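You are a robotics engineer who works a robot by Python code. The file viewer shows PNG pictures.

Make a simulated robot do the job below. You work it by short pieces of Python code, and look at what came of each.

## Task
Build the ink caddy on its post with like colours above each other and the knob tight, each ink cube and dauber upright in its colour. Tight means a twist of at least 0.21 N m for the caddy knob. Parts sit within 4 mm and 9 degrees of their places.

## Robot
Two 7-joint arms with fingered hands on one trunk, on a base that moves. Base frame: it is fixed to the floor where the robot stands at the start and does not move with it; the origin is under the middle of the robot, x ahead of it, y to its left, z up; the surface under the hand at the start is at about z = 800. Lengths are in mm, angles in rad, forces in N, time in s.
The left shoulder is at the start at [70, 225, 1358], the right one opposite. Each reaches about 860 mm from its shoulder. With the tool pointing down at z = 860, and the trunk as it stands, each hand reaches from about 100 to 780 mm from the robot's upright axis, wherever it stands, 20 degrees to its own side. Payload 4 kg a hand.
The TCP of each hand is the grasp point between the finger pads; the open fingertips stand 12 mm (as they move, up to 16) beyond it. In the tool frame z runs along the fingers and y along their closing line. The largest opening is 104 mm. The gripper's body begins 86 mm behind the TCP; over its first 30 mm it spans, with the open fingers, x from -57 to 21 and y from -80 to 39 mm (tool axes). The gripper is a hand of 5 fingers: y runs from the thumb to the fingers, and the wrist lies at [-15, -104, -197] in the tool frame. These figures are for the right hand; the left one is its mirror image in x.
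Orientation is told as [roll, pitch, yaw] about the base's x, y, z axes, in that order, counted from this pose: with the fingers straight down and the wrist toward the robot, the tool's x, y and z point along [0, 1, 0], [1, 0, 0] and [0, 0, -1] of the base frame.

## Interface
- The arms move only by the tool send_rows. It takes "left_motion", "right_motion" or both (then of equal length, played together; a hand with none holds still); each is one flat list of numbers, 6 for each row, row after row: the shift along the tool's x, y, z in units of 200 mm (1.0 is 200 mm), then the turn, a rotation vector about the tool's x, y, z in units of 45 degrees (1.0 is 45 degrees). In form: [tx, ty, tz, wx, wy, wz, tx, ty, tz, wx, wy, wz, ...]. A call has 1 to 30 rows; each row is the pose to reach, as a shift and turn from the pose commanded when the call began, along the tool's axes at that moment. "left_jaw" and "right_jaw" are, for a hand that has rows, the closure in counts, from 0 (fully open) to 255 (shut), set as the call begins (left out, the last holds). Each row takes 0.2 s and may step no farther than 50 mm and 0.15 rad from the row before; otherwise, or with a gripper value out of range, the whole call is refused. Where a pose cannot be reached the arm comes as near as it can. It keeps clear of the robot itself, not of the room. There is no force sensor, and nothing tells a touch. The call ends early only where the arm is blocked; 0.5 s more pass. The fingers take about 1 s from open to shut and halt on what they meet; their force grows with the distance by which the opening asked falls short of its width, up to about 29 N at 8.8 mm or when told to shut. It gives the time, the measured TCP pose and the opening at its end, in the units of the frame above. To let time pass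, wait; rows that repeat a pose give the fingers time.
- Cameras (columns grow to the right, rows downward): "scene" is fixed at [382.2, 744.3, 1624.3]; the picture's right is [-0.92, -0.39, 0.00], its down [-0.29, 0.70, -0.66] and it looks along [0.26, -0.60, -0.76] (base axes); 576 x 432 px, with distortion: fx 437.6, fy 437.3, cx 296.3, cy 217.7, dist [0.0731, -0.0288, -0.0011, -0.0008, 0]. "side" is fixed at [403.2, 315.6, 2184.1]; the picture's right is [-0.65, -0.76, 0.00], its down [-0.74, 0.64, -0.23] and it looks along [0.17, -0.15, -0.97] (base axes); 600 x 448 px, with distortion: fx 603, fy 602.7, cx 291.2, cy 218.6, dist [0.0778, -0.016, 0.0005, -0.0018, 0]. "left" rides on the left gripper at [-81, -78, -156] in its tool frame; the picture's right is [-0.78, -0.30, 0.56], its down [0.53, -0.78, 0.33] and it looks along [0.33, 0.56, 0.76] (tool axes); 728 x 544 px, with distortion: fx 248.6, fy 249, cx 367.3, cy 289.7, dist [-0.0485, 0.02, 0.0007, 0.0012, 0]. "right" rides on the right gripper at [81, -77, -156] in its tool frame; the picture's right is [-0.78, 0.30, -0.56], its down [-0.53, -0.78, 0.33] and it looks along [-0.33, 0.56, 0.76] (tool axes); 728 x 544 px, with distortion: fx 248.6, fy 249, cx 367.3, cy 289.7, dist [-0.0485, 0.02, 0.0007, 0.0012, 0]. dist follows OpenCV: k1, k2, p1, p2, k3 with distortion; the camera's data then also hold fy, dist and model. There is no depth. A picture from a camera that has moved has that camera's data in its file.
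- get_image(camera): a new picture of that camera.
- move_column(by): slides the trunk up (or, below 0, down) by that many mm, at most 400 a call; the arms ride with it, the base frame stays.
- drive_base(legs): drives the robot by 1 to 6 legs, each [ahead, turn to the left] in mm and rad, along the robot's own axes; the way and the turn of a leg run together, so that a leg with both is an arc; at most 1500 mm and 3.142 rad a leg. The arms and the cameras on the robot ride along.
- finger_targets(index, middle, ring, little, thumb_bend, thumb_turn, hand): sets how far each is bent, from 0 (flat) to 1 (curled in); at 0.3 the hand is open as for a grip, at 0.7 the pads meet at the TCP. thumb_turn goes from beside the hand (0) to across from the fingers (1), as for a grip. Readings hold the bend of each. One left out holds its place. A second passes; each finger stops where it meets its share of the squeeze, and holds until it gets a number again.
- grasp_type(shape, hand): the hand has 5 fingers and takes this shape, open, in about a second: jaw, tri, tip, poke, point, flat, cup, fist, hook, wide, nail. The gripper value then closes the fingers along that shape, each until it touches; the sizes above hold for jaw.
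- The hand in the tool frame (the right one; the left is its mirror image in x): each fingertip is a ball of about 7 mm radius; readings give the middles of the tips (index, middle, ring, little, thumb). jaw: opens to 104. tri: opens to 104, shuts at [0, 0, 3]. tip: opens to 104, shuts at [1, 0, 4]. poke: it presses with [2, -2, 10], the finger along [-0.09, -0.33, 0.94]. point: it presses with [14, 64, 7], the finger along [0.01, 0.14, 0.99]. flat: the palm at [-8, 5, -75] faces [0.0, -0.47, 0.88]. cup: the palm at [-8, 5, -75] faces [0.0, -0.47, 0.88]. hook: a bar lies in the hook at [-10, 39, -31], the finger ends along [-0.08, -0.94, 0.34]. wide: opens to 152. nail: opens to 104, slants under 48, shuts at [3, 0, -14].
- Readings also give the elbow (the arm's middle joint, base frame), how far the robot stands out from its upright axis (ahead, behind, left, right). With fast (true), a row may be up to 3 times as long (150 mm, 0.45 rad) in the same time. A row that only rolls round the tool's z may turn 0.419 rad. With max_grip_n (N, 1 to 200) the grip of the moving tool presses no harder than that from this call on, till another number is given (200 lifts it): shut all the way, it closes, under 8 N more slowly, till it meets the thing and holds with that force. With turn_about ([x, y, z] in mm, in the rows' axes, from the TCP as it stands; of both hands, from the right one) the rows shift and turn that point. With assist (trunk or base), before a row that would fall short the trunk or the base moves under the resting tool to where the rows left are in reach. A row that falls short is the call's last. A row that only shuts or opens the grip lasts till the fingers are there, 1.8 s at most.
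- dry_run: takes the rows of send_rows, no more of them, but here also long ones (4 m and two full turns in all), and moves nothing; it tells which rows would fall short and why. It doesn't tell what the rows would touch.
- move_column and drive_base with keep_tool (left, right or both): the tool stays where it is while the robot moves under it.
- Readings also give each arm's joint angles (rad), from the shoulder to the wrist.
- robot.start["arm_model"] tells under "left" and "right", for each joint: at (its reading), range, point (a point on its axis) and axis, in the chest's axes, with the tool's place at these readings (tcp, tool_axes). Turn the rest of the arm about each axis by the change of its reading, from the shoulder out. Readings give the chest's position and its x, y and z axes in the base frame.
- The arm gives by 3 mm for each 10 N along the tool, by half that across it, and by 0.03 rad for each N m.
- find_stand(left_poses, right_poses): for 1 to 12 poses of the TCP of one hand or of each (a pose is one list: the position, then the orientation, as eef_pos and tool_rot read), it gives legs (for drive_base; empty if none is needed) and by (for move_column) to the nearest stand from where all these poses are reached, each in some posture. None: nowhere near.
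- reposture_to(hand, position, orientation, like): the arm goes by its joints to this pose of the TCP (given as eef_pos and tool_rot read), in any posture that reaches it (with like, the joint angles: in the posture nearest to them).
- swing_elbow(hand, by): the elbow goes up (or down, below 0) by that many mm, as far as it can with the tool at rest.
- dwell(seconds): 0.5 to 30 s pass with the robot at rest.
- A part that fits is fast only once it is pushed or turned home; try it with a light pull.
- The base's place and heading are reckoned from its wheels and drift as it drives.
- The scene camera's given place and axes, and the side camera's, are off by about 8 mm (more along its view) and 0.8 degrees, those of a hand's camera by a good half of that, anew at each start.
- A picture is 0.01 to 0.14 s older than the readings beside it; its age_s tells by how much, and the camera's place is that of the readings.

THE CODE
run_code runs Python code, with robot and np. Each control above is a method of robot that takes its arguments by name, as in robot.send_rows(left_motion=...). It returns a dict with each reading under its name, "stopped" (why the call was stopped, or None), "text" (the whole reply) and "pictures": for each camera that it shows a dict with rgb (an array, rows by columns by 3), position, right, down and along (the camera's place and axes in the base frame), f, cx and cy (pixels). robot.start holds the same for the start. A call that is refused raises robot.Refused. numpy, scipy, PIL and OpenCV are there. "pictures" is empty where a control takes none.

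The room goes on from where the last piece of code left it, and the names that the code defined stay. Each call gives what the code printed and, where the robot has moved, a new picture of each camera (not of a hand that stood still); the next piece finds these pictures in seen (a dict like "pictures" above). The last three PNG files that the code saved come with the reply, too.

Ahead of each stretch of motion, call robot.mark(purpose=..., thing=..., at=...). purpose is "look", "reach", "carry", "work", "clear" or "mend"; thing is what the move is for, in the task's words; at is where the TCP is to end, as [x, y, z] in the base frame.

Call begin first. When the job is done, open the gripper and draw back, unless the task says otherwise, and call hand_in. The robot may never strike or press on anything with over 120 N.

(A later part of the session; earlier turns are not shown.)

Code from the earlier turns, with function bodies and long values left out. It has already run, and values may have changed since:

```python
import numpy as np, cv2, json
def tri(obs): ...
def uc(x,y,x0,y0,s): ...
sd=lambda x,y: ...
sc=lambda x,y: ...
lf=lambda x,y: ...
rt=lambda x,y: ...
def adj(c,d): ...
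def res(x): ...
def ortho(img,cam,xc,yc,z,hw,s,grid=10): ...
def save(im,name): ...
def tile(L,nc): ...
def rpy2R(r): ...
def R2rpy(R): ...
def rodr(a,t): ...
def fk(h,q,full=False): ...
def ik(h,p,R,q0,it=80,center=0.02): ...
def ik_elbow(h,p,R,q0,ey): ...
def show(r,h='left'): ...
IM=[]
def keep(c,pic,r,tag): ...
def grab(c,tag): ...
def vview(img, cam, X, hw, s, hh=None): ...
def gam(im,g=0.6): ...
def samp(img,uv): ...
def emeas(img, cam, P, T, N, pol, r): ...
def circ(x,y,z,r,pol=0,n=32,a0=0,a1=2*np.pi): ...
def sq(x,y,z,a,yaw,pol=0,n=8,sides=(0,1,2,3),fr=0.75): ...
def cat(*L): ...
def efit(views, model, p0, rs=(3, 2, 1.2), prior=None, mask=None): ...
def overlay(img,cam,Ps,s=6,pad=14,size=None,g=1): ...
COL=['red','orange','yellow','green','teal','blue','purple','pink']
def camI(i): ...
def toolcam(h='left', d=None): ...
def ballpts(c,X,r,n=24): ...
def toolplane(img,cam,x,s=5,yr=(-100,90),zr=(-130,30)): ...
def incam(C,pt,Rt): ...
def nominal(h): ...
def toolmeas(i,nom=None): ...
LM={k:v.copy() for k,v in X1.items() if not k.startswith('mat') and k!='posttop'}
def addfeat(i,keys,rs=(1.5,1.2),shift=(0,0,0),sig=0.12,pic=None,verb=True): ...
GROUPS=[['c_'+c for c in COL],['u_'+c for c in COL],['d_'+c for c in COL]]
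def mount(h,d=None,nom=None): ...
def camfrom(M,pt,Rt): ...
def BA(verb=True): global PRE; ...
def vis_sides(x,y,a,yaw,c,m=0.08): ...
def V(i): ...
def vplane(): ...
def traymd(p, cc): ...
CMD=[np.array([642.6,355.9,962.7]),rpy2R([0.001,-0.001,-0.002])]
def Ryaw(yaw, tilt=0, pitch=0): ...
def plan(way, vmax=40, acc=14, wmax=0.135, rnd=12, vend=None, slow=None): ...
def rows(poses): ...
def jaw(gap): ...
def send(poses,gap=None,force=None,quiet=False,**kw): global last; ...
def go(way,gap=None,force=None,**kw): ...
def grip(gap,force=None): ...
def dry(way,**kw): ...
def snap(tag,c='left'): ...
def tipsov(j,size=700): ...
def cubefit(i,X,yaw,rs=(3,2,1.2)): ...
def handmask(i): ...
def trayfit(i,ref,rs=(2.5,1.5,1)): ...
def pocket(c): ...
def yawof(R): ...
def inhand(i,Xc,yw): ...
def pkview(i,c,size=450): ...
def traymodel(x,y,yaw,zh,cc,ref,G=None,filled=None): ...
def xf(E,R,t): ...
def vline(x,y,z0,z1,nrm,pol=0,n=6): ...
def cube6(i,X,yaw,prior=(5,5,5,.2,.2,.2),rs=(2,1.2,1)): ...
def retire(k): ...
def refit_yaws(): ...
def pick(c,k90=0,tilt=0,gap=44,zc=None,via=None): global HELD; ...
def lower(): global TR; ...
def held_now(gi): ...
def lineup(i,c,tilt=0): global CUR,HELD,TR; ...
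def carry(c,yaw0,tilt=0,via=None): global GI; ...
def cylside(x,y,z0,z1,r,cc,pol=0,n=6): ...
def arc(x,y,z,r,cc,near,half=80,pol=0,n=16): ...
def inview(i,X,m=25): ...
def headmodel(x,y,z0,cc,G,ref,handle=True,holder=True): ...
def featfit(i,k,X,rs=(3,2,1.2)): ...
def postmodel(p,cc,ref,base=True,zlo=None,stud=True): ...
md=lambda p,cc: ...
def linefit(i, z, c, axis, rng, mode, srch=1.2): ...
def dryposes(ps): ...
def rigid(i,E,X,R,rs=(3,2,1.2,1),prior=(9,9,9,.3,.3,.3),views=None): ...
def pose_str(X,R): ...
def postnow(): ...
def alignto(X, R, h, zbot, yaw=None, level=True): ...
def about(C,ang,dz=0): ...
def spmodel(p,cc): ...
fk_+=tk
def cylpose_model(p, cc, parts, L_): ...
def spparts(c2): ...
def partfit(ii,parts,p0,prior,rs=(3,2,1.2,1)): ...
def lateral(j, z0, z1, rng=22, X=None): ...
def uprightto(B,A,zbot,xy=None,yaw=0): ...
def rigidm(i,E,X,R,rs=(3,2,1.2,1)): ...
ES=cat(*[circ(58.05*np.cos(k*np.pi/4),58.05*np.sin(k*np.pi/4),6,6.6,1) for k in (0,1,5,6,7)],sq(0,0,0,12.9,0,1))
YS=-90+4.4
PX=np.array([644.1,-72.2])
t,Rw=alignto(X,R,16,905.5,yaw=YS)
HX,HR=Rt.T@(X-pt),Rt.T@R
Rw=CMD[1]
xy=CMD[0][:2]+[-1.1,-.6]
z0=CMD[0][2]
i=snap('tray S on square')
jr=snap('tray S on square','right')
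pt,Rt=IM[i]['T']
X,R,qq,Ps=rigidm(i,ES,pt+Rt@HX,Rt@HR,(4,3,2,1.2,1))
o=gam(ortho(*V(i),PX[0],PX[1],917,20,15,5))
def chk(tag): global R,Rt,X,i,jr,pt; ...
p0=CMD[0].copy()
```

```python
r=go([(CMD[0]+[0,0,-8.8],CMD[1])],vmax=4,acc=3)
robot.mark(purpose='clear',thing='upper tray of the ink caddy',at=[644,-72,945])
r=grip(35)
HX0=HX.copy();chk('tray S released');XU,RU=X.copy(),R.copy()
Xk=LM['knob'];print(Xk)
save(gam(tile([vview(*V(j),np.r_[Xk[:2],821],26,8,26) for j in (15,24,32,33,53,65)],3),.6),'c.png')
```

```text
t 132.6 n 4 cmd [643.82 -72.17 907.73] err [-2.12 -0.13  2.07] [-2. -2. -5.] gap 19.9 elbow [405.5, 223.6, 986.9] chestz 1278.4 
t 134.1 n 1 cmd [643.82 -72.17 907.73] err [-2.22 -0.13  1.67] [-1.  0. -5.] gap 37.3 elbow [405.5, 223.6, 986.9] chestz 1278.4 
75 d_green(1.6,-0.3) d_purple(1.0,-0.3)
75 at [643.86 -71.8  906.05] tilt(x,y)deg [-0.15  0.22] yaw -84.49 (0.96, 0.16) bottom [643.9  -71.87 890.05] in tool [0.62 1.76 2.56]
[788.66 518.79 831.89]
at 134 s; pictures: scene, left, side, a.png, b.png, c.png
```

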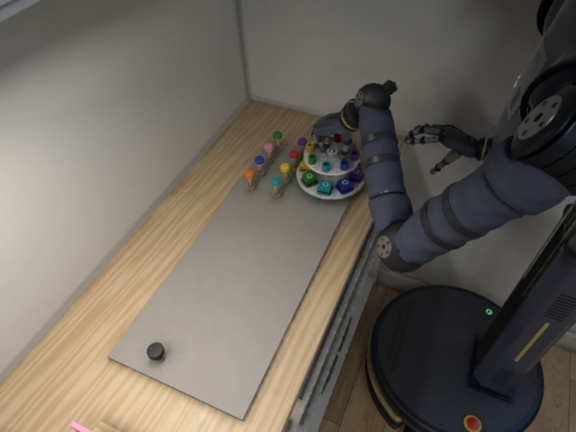

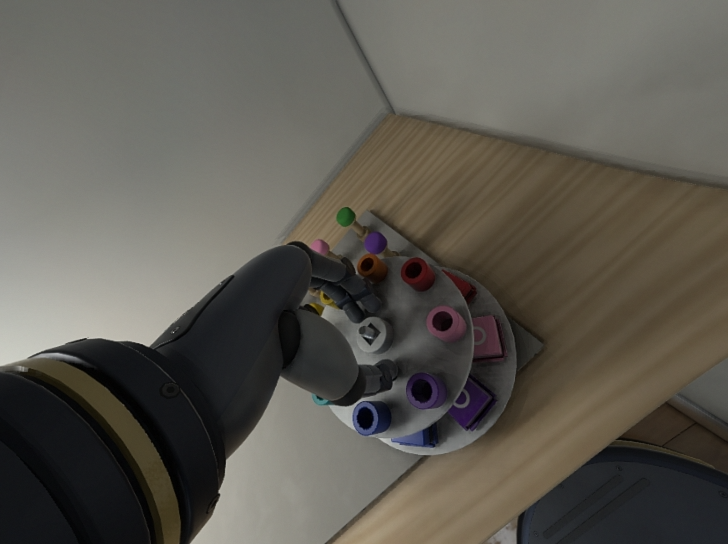

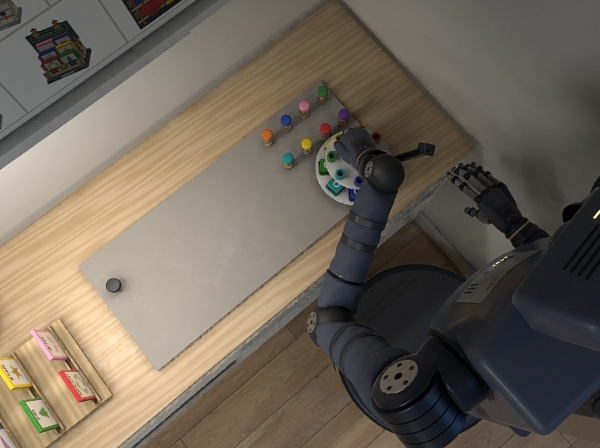

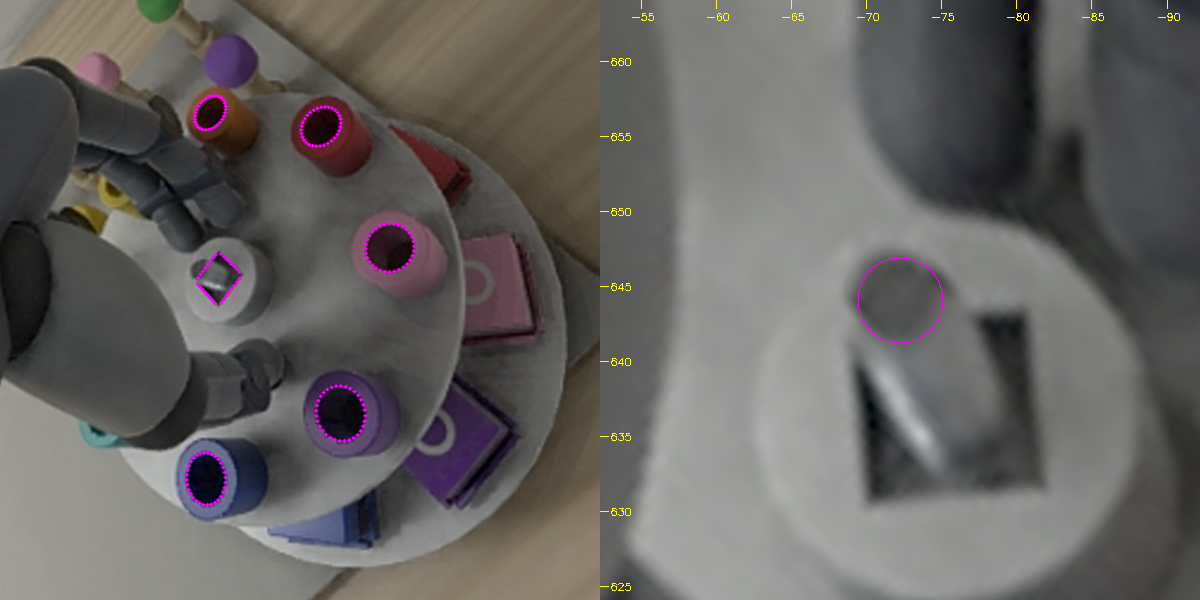

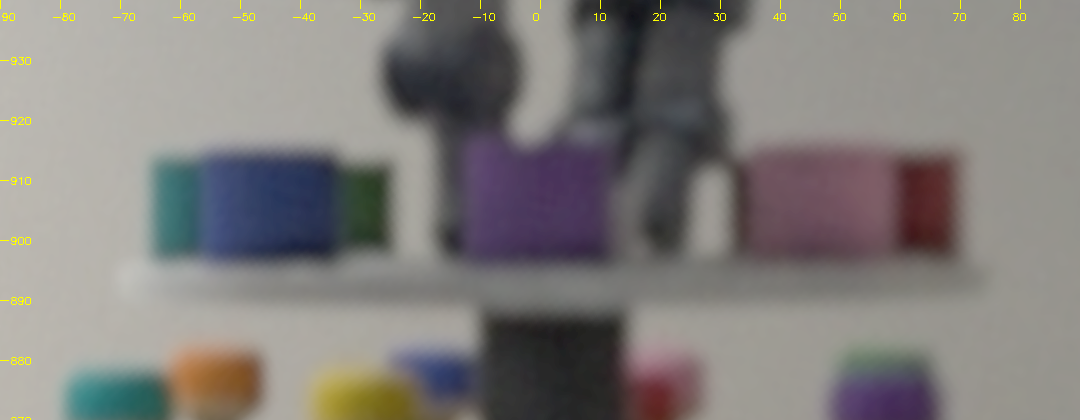

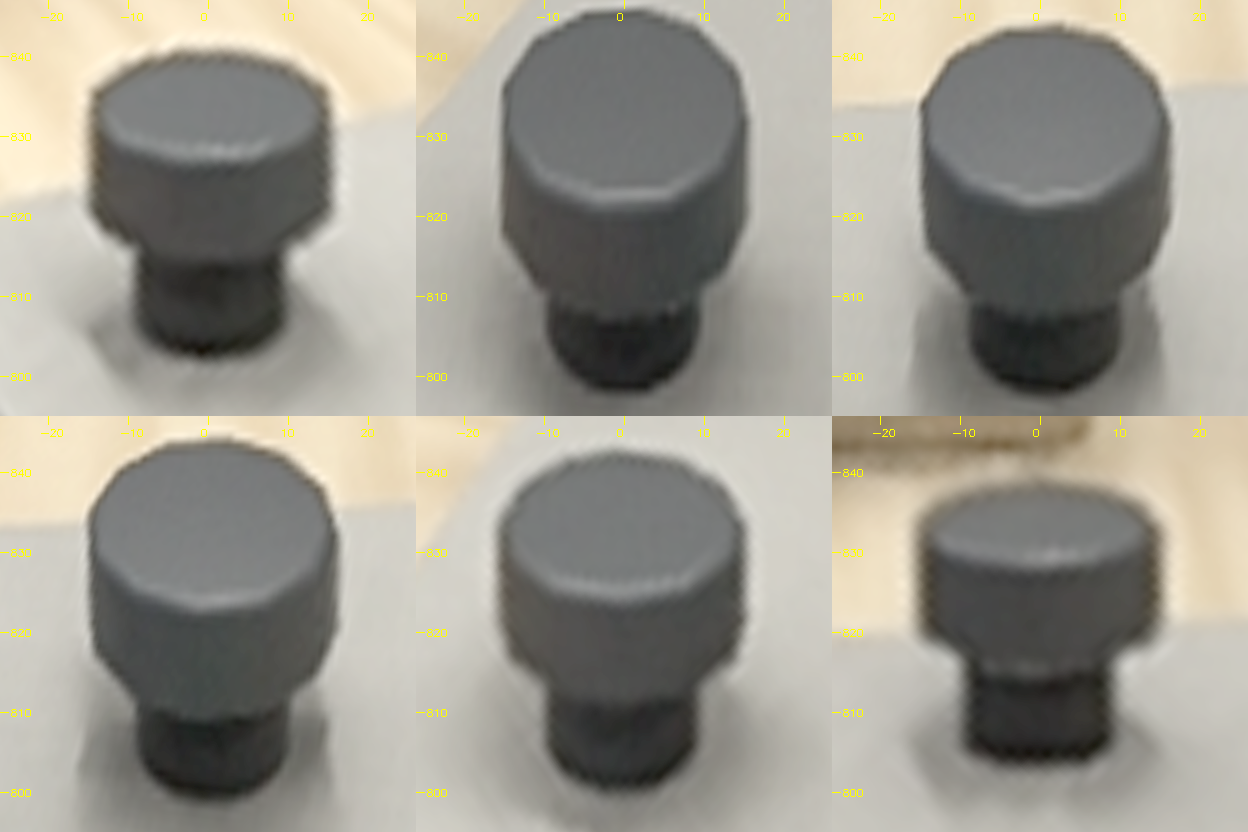

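```python
ZM=LM['c_teal'][2]-21
def knobparts(c2,G=None):
    G=KG if G is None else G   # head radius, top, head bottom, neck radius
    el=np.arctan2(c2[1][2]-20,np.linalg.norm(c2[1][:2]))
    E=[arc(0,0,G[1]-.4,G[0]-.3,c2,False,85,0,24),cylside(0,0,G[2]+1,G[1]-2,G[0],c2,0,5),arc(0,0,0,G[3],c2,True,55,1,12)]
    v=c2[1][:2];a=np.arctan2(v[1],v[0])
    for s_ in(1,-1): E.append(circ(0,0,G[2],G[0]-.15,1,6,a+s_*np.radians(48),a+s_*np.radians(85)))
    return cat(*E)
KG=np.array([15.2,26,12.3,9.5])
md=lambda p,cc:xf(knobparts((None,cc[1]-np.r_[Xk[:2],ZM]),p[2:]),np.eye(3),np.r_[p[:2],ZM])
ii=(14,15,23,24,32,33,53,64);p,inl,med=efit([V(j) for j in ii],md,np.r_[Xk[:2],KG],(2,1.2,1));print(p,inl,med);KG=p[2:];KX=p[:2]
save(tile([overlay(*V(j),md(p,camI(j))[0],size=330,pad=4,g=.6) for j in ii],4),'a.png')
for c,k in zip(COL,range(8)): LM['u_T'+c]=XU+RU@np.array([58.05*np.cos(k*np.pi/4),58.05*np.sin(k*np.pi/4),6])
uk=['u_T'+c for c in COL];GROUPS.append(uk);fk_+=uk
addfeat(75,uk);js=snap('upper on post','side')
for z in (932,):
    for ys in ([-18,0,10,20,30,45],[-18,-60,-100,-135,-150,-165,-180,-200]):
        print(ys);dryposes([(np.r_[PX,z],Ryaw(y)) for y in ys[:1]]) if 0 else None
        ps=[(np.r_[PX,z],Ryaw(y)) for y in ys];dryposes(ps)
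```

```text
[789.33 519.14  15.55  26.69  14.22  10.45] 0.9094827586206896 0.16438037035298525
75 u_Tred(0.0,-0.0) u_Torange(-0.0,-0.0) u_Tblue(0.0,0.0) u_Tpurple(-0.1,0.1) u_Tpink(-0.0,0.0)
[-18, 0, 10, 20, 30, 45]
every row is in reach

[-18, -60, -100, -135, -150, -165, -180, -200]
left hand would fall short: row 8 (row 8: joint 6, 7 at its end (1 is at the shoulder); short by 2.0 mm and 1.047 rad; another posture of the arm reaches the last pose; with assist the robot looks for a place from which the rows are in reach)
at 134 s; pictures: scene, side, a.png
```

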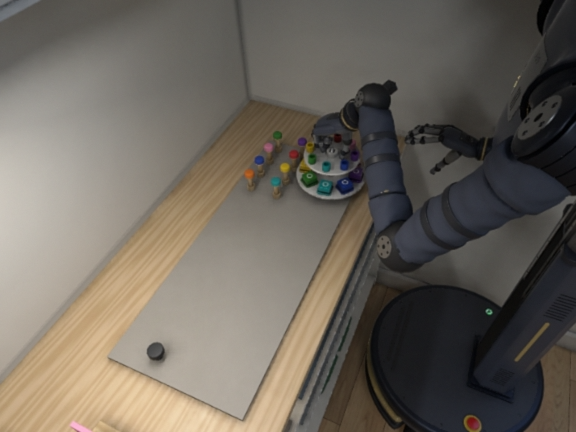

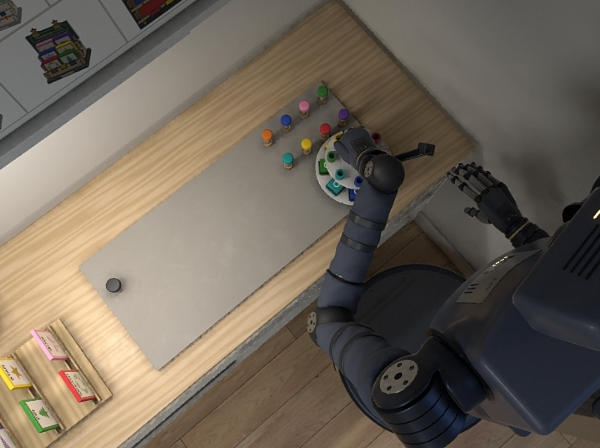

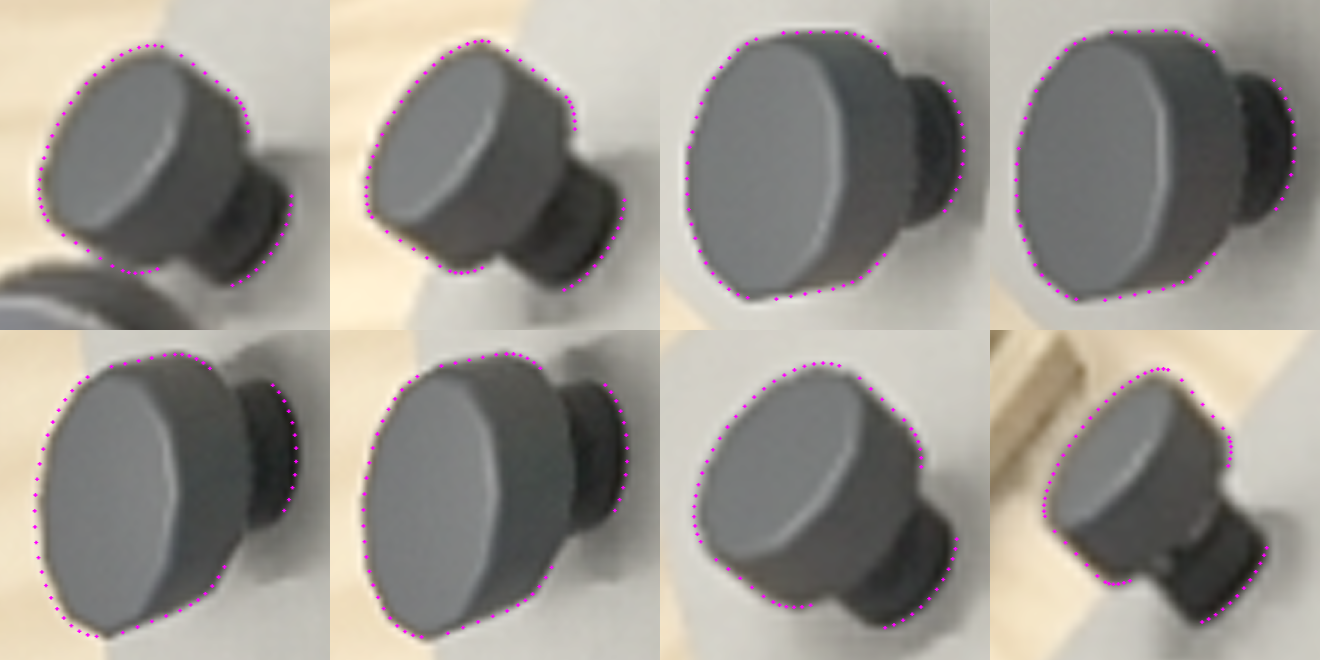

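```python
R=Ryaw(25);t=np.r_[KX,ZM+27]+R@[0,0.7,0]
robot.mark(purpose='reach',thing='caddy knob',at=[float(v) for v in t])
go([(np.r_[CMD[0][:2],955],CMD[1]),(np.r_[CMD[0][:2]+[25,110],955],Ryaw(-10)),(np.r_[t[:2],875],R),(t,R)],gap=44,rnd=9,slow=(10,7))
iA=snap('at knob open')
r=grip(0,15);print(r['left_fingertips'])
iB=snap('grip knob');L=[]
for j in (iA,iB):
    pt,Rt=IM[j]['T'];p,qq,Ps=partfit([j],knobparts,np.r_[KX,ZM,0,0],[9,9,.02,.03,.03]);print(p,np.degrees(p[3:]),qq,Rt.T@(p[:3]-pt));L.append(overlay(*V(j),Ps[0],size=600,pad=20,g=.5))
save(np.hstack(L),'a.png')
```

```text
t 138.9 n 22 cmd [789.97 519.43 834.36] err [ 0.63 -0.13 -0.56] [-2.  0. -3.] gap 43.2 elbow [385.0, 439.8, 1072.5] chestz 1278.8 
t 140.2 n 1 cmd [789.97 519.43 834.36] err [ 0.63 -0.03 -0.46] [-2.  0. -3.] gap 26.3 elbow [385.0, 439.8, 1072.5] chestz 1278.8 
[[-8.6, 18.6, 4.3], [9.5, 20.5, 4.1], [25.3, -6.5, -58.0], [35.9, -7.8, -63.1], [0.0, -19.8, 2.6]]
[789.21 519.36 807.35  -0.    -0.04] [-0.2  -2.37] (0.83, 0.16) [ 0.79 -0.77 26.29]
[790.51 520.27 807.35   0.02  -0.01] [ 0.97 -0.43] (0.78, 0.18) [ 0.96  0.79 26.41]
at 140 s; pictures: scene, left, side, a.png
```

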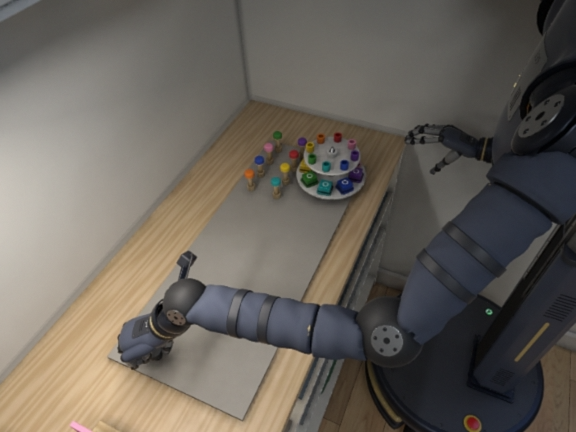

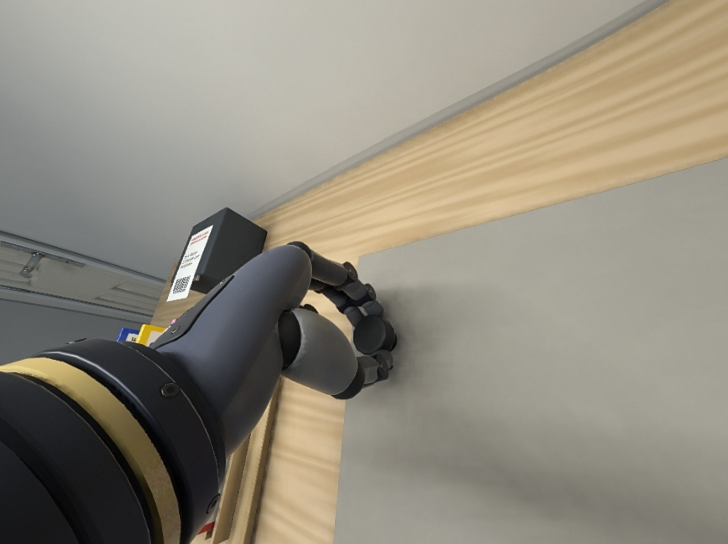

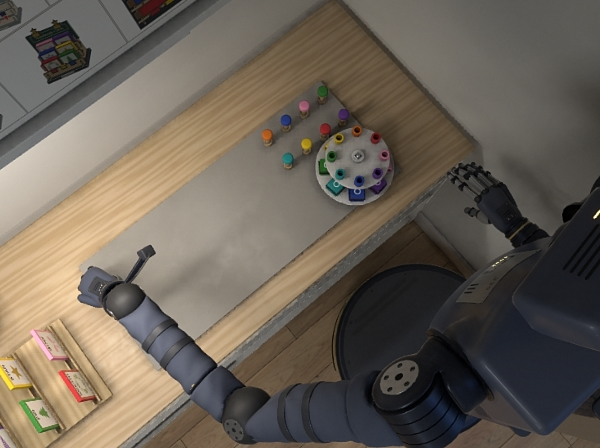

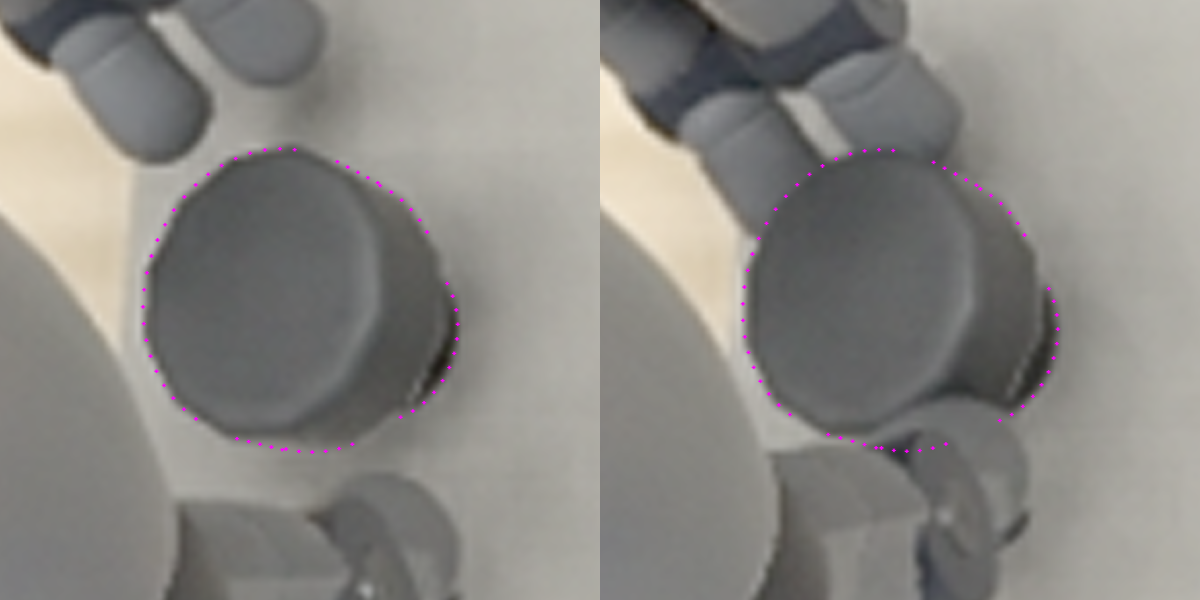

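```python
HX=Rt.T@(p[:3]-pt);HA=np.array([0,0,-1.]);R=Ryaw(25);t=np.r_[PX+[.5,0],921]-R@HX
robot.mark(purpose='carry',thing='caddy knob',at=[644.1,-72.2,943])
r=go([(np.r_[CMD[0][:2],865],CMD[1]),(np.r_[t[:2]+[25,130],960],R),(np.r_[t[:2],960],R),(t,R)],rnd=10);print(r['left_fingertips'],r['left_joint angles'])
def kchk(tag,zs=.3,rs=(3,2,1.2,1)):
    global i,jr,pt,Rt,p
    i=snap(tag);jr=snap(tag,'right');addfeat(i,fk_,rs=(2,1.5,1.2),sig=.15);BA(False)
    pt,Rt=IM[i]['T'];A=Rt@HA;p,qq,Ps=partfit([i],knobparts,np.r_[pt+Rt@HX,A[:2]],[9,9,zs,.02,.02],rs);print(i,p,np.degrees(p[3:]),qq,'in tool',Rt.T@(p[:3]-pt),'tool',pt)
    save(overlay(*V(i),Ps[0],size=600,pad=30,g=.5),'a.png');save(gam(vview(*V(jr),(644,-73,925),40,10,30)),'b.png')
kchk('knob over stud')
```

```text
t 144.6 n 20 cmd [644.29 -73.41 947.41] err [-2.39 -2.39 -1.01] [-1. -2. -1.] gap 24.7 elbow [437.8, 158.8, 1018.3] chestz 1278.3 
[[-8.6, 18.6, 4.3], [9.4, 20.1, 2.6], [24.8, -3.0, -66.0], [37.7, -5.8, -70.0], [0.1, -19.1, 2.7]] [0.599, -0.148, -1.028, 1.658, -0.227, -1.998, 1.328]
80 d_red(-1.9,-1.2) d_green(-2.3,-0.7) d_blue(-2.4,-1.3) d_purple(-1.8,-0.7) u_Tred(-1.1,-1.2) u_Torange(-1.3,-1.4) u_Tyellow(-1.3,-1.6) u_Tpurple(-0.4,-1.4) u_Tpink(-0.6,-1.2)
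80 [644.51 -74.25 922.13  -0.03  -0.05] [-1.5  -3.02] (0.69, 0.29) in tool [ 0.54  1.46 26.  ] tool [643.35 -75.29 948.14]
at 145 s; pictures: scene, left, side, a.png, b.png
```

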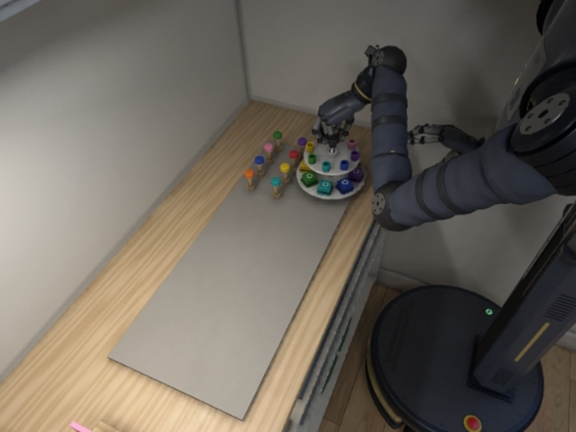

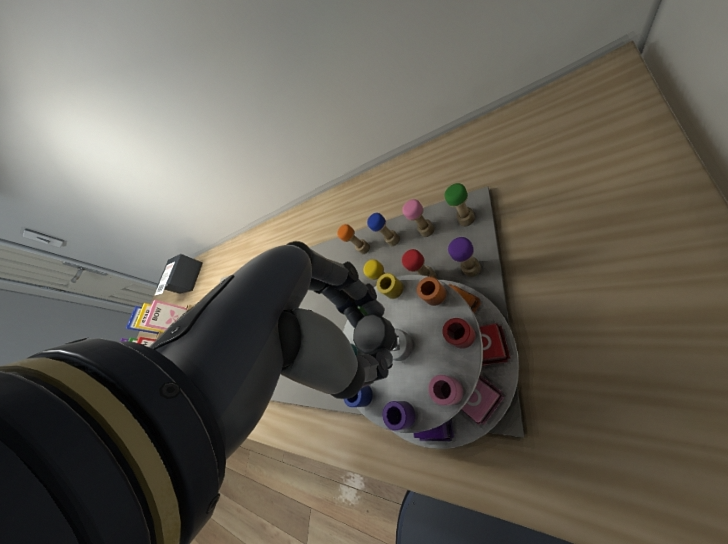

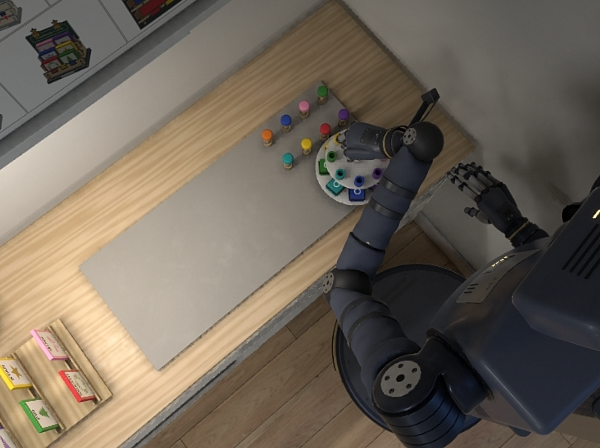

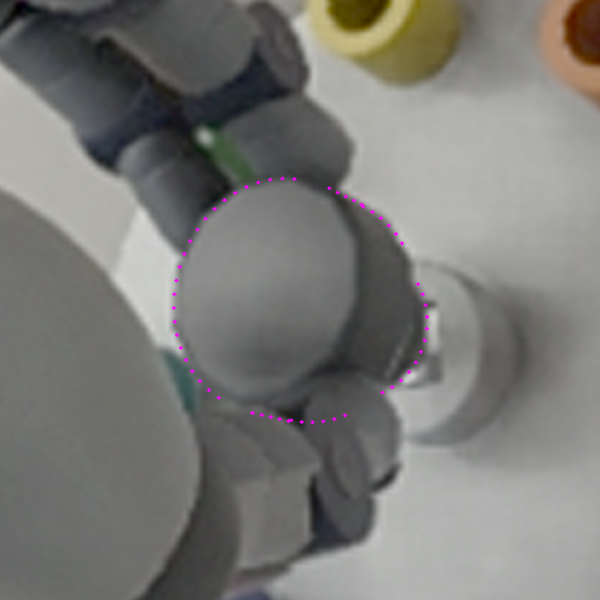

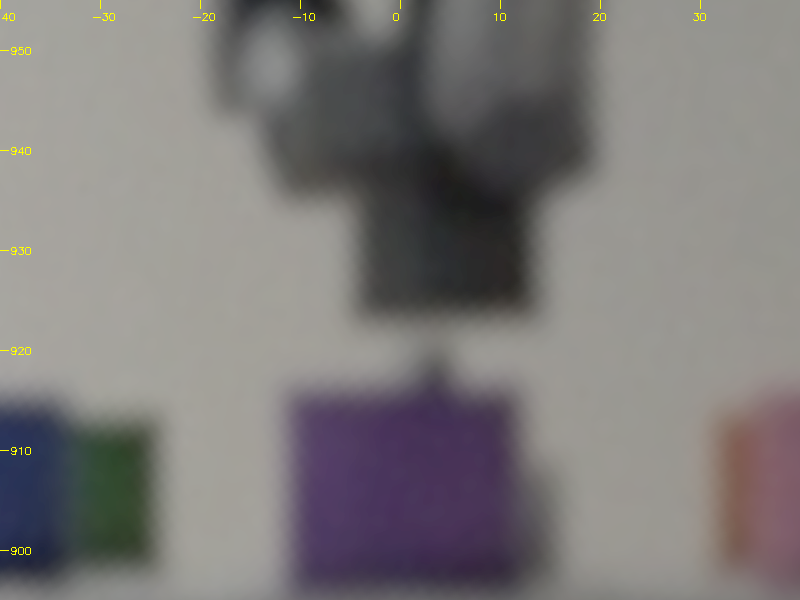

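```python
print(lateral(jr,926,931,rng=16))
HX=Rt.T@(p[:3]-pt);Rw=rodr([1.,0,0],np.radians(-1.2))@rodr([0,1.,0],np.radians(.5))@CMD[1]
d=np.r_[PX+[.1,.1]-p[:2],0]-(Rw-CMD[1])@HX;xy=(CMD[0]+d)[:2];z0=CMD[0][2];print(xy)
r=send([(np.r_[xy,z0-1],Rw)]+[(np.r_[xy,z],Rw) for z in np.linspace(z0-1,z0-9,5)[1:]]);print(r['left_fingertips'])
kchk('knob on stud',zs=1)
```

```text
(np.float64(5.442353524397976), np.float64(18.17365842517252), array([ 0.14, -0.99,  0.  ]))
[644.21 -70.72]
t 146.0 n 5 cmd [644.21 -70.72 938.41] err [-3.61 -0.38  6.29] [-4. -0. -0.] gap 25.0 elbow [457.5, 182.5, 1026.9] chestz 1277.7 
[[-8.9, 18.4, 4.0], [8.5, 18.4, 3.1], [24.8, -3.0, -66.0], [37.7, -5.8, -70.0], [0.1, -19.1, 2.7]]
82 d_red(-1.2,-0.1) d_orange(-1.4,-0.2) d_green(-1.1,-0.1) d_blue(-1.3,0.1) d_purple(-1.1,-0.1) d_pink(-0.1,0.2) u_Tred(-1.2,-0.3) u_Torange(-1.1,-0.3) u_Tyellow(-1.1,-0.2) u_Tpurple(-1.2,-0.2) u_Tpink(-1.2,-0.4)
82 [643.64 -69.6  917.14   0.01  -0.03] [ 0.4  -1.57] (0.62, 0.33) in tool [ 1.63  2.31 27.32] tool [642.4  -71.35 944.52]
at 146 s; pictures: scene, left, side, a.png, b.png
```

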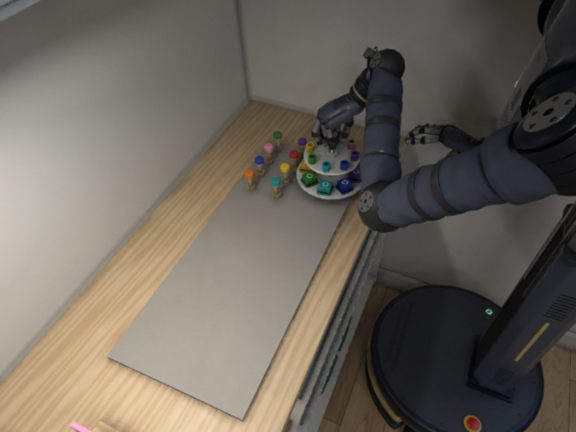

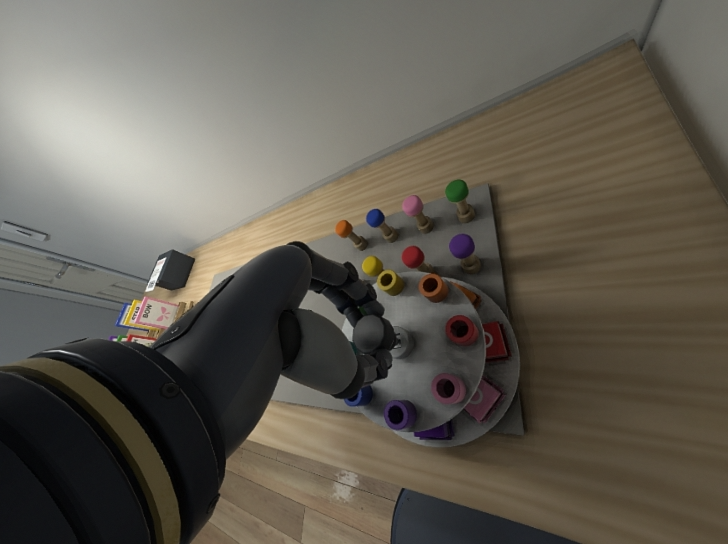

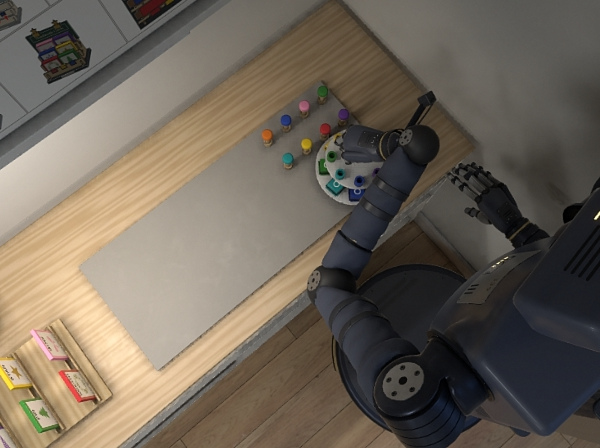

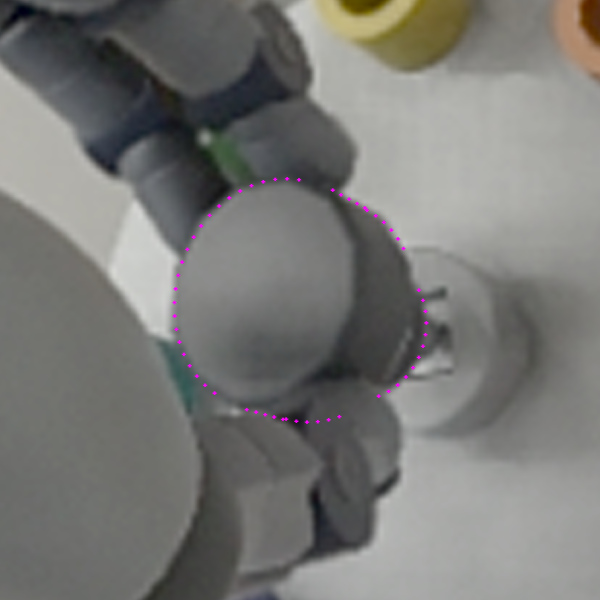

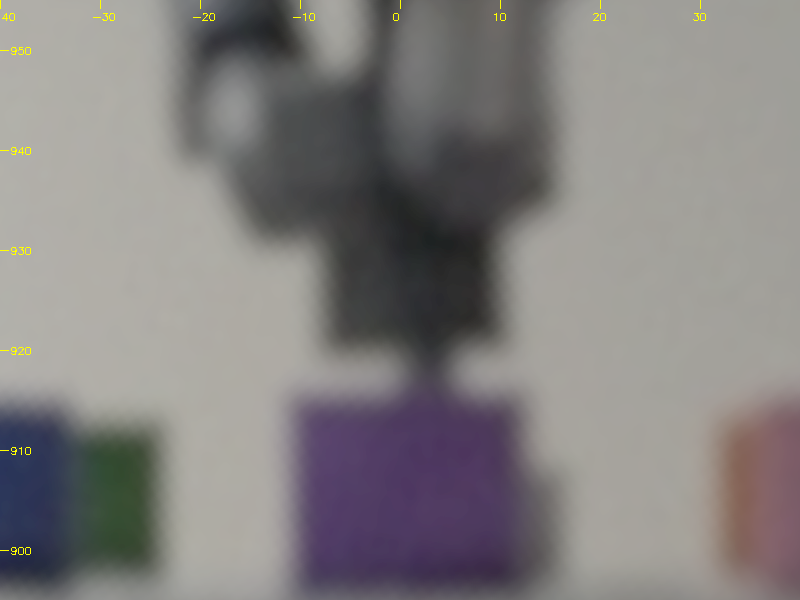

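```python
print(lateral(jr,922,927,rng=16))
robot.mark(purpose='mend',thing='caddy knob',at=[644.2,-72.3,943])
p0=CMD[0].copy();Rw=CMD[1]
r=send([(np.r_[p0[:2],944.5],Rw),(np.r_[p0[:2]+[0,-.8],946],Rw),(np.r_[p0[:2]+[0,-1.6],946],Rw),(np.r_[p0[:2]+[0,-1.6],944],Rw),(np.r_[p0[:2]+[0,-1.6],942.5],Rw)]);print(r['left_fingertips'],r['left_joint angles'])
kchk('knob on stud 2',zs=.3);print(lateral(jr,922,927,rng=16))
```

```text
(np.float64(2.0854658244877053), np.float64(18.253401680641407), array([ 0.14, -0.99,  0.  ]))
t 147.3 n 5 cmd [644.21 -72.32 942.5 ] err [-1.51 -0.38  2.8 ] [-3.  1. -3.] gap 23.8 elbow [482.2, 193.0, 1050.1] chestz 1278.8 
[[-8.9, 18.4, 4.0], [8.5, 18.4, 3.1], [24.8, -3.0, -66.0], [37.7, -5.8, -70.0], [0.2, -20.3, 3.0]] [0.784, -0.037, -1.208, 1.67, 0.091, -1.997, 1.583]
84 d_red(-0.5,0.2) d_green(-0.3,0.3) d_blue(-0.4,0.4) d_purple(-0.3,0.3) u_Tred(-0.4,0.3) u_Torange(-0.4,0.4) u_Tyellow(-0.3,0.4) u_Tpurple(-0.4,0.4) u_Tpink(-0.4,0.3)
84 [644.94 -74.97 920.54  -0.14   0.05] [-8.17  2.85] (0.6, 0.25) in tool [-2.62  1.85 24.19] tool [642.4  -72.78 944.72]
(np.float64(3.2278198771598356), np.float64(18.1829627036202), array([ 0.14, -0.99,  0.  ]))
at 147 s; pictures: scene, side, a.png, b.png
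```

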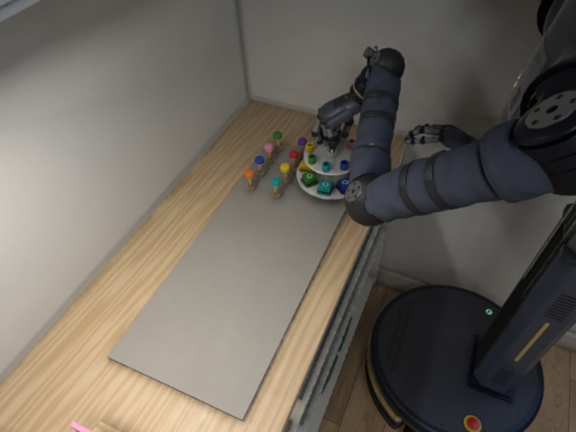

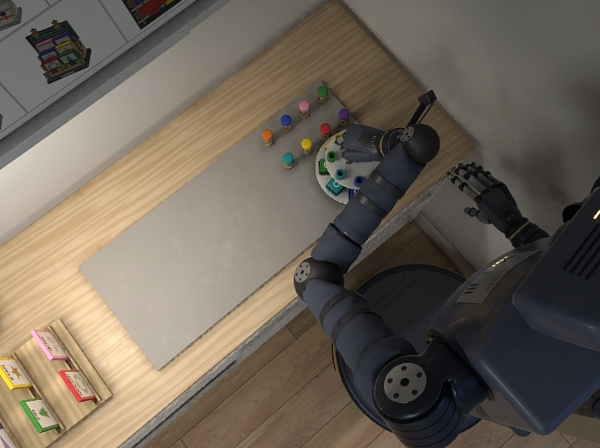

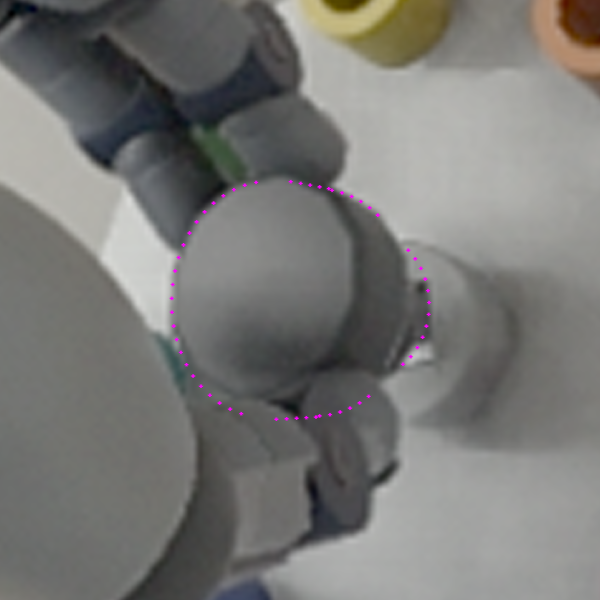

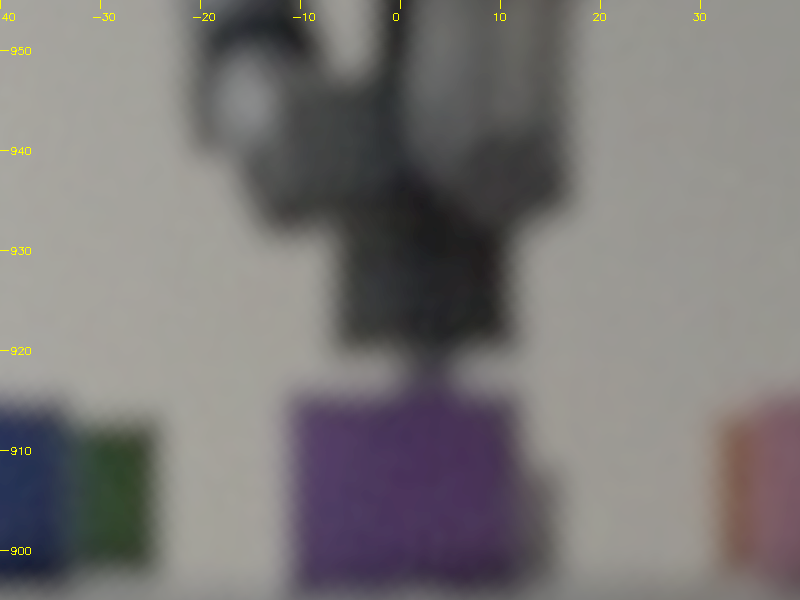

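```python
def knobhead(c2):
    G=KG;v=c2[1][:2];a=np.arctan2(v[1],v[0])
    return cat(arc(0,0,G[1]-.4,G[0]-.3,c2,False,85,0,24),arc(0,0,G[1]-.9,G[0]-.3,c2,True,50,0,12),cylside(0,0,G[2]+1,G[1]-2,G[0],c2,0,5),circ(0,0,G[2],G[0]-.15,1,8,a+np.radians(30),a+np.radians(85)))
L=[]
for j,zb in ((iA,ZM),(iB,ZM),(80,921.3),(82,917.4),(84,917.5)):
    pt,Rt=IM[j]['T'];p,qq,Ps=partfit([j],knobhead,np.r_[(pt+Rt@[.8,1.2,26.4])[:2],zb,0,0],[9,9,.02,.002,.002],(2,1.2,1));print(j,p,qq,Rt.T@(p[:3]-pt));L.append(overlay(*V(j),Ps[0],size=450,pad=10,g=.5))
save(tile(L,3),'a.png')
js=snap('knob','side');jc=snap('knob','scene')
save(np.hstack([gam(vview(*V(j),(644.1,-72.2,925),40,7,40)) for j in (js,jc)]),'b.png')
```

```text
78 [789.17 517.58 807.35   0.     0.07] (0.89, 0.2) [-0.82 -1.55 26.29]
79 [790.96 519.13 807.36   0.     0.06] (0.83, 0.2) [-0.26  0.71 26.41]
80 [644.3  -74.73 921.3    0.    -0.  ] (0.63, 0.25) [ 0.16  1.26 26.97]
82 [643.66 -70.12 917.4   -0.    -0.  ] (0.54, 0.3) [ 1.1   2.12 27.09]
84 [643.51 -72.32 917.5    0.    -0.  ] (0.67, 0.29) [ 0.44  1.73 27.19]
at 147 s; pictures: a.png, b.png
```

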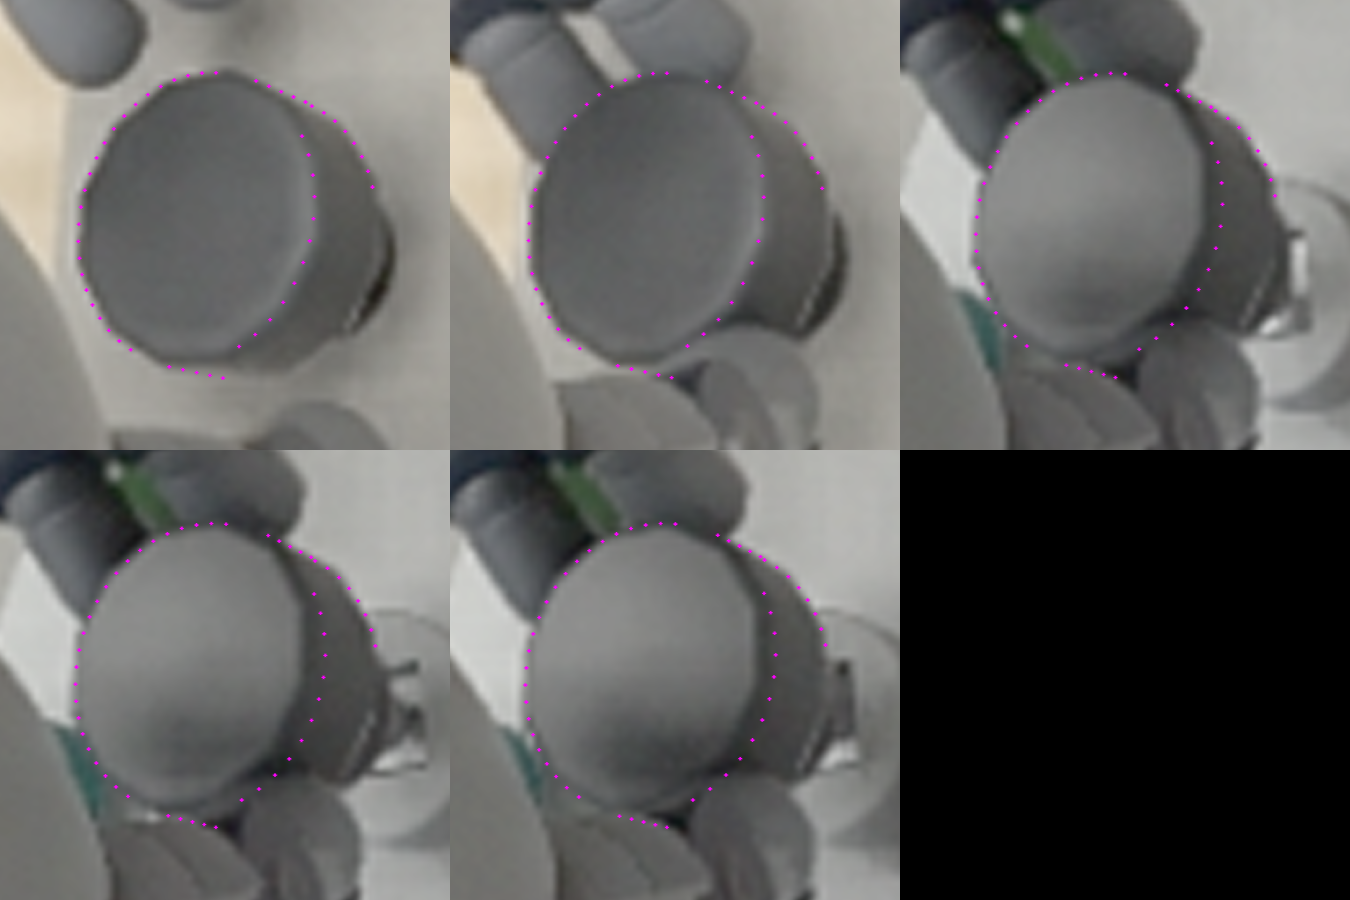

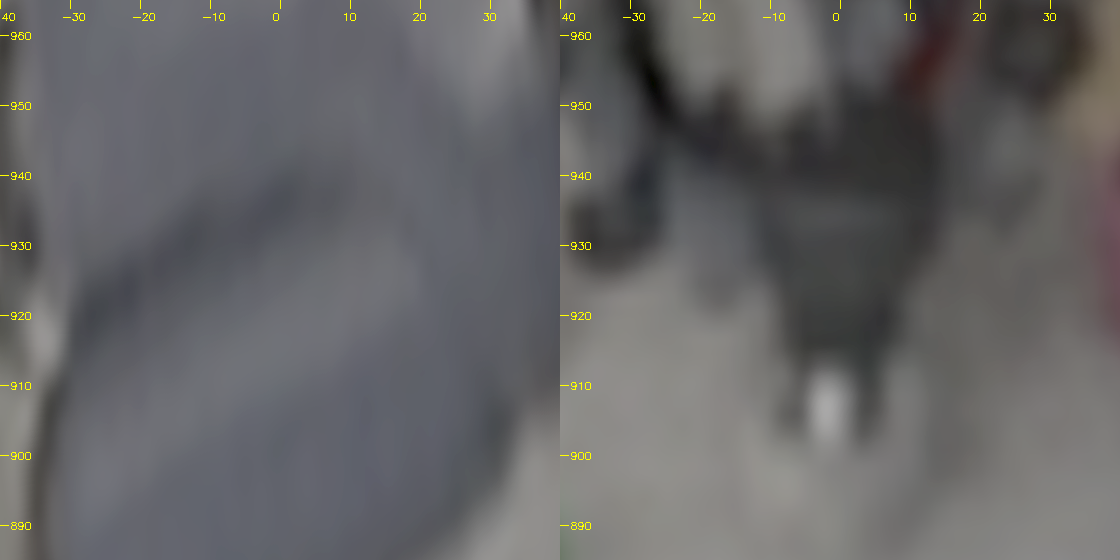

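```python
KOFF=np.array([.44,1.73,0]);ERR=np.array([-1.6,-.2])
def kpose(yaw,z,Rb=None):
    R=Ryaw(yaw);return np.r_[PX-ERR-(R@KOFF)[:2],z],R
def turn(y0,y1,z0,z1,step=7.5,gap=None,force=None,ease=True):
    n=int(np.ceil(abs(y1-y0)/step));u=np.arange(1,n+1)/n
    return send([kpose(y0+(y1-y0)*a,z0+(z1-z0)*a) for a in u],gap,force)
robot.mark(purpose='work',thing='caddy knob',at=[644.1,-72.2,932])
print(kpose(25,942.5)[0],CMD[0])
r=turn(25,-65,942.5,942.5);print(r['left_fingertips'],r['left_joint angles'])
def kchk(tag):
    global i,jr,pt,Rt,p
    i=snap(tag);jr=snap(tag,'right');addfeat(i,fk_,rs=(2,1.5,1.2),sig=.15,verb=False);BA(False)
    pt,Rt=IM[i]['T'];p,qq,Ps=partfit([i],knobhead,np.r_[pt+Rt@[.5,1.7,27.1],0,0],[9,9,.02,.002,.002],(3,2,1.2,1));print(i,p[:3],qq,'in tool',Rt.T@(p[:3]-pt),'tool',pt)
    save(np.hstack([overlay(*V(i),Ps[0],size=600,pad=30,g=.5),gam(vview(*V(jr),(644,-73,925),35,10,30))]),'a.png')
kchk('knob turned 90')
```

```text
[644.32 -73.13 942.5 ] [644.21 -72.32 942.5 ]
t 150.2 n 12 cmd [644.57 -70.62 942.5 ] err [-0.37  0.12  1.2 ] [-5. -0. -1.] gap 23.1 elbow [517.3, 326.3, 1108.8] chestz 1277.4 
[[-8.9, 18.4, 4.0], [9.1, 20.1, 3.8], [24.8, -3.0, -66.0], [37.7, -5.8, -70.0], [0.2, -20.3, 3.0]] [1.0, 0.374, -1.312, 1.77, 0.944, -1.052, 0.185]
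88 [644.34 -71.16 915.7 ] (0.72, 0.21) in tool [-0.23  1.36 27.1 ] tool [643.95 -69.68 942.8 ]
at 150 s; pictures: scene, left, side, a.png
```

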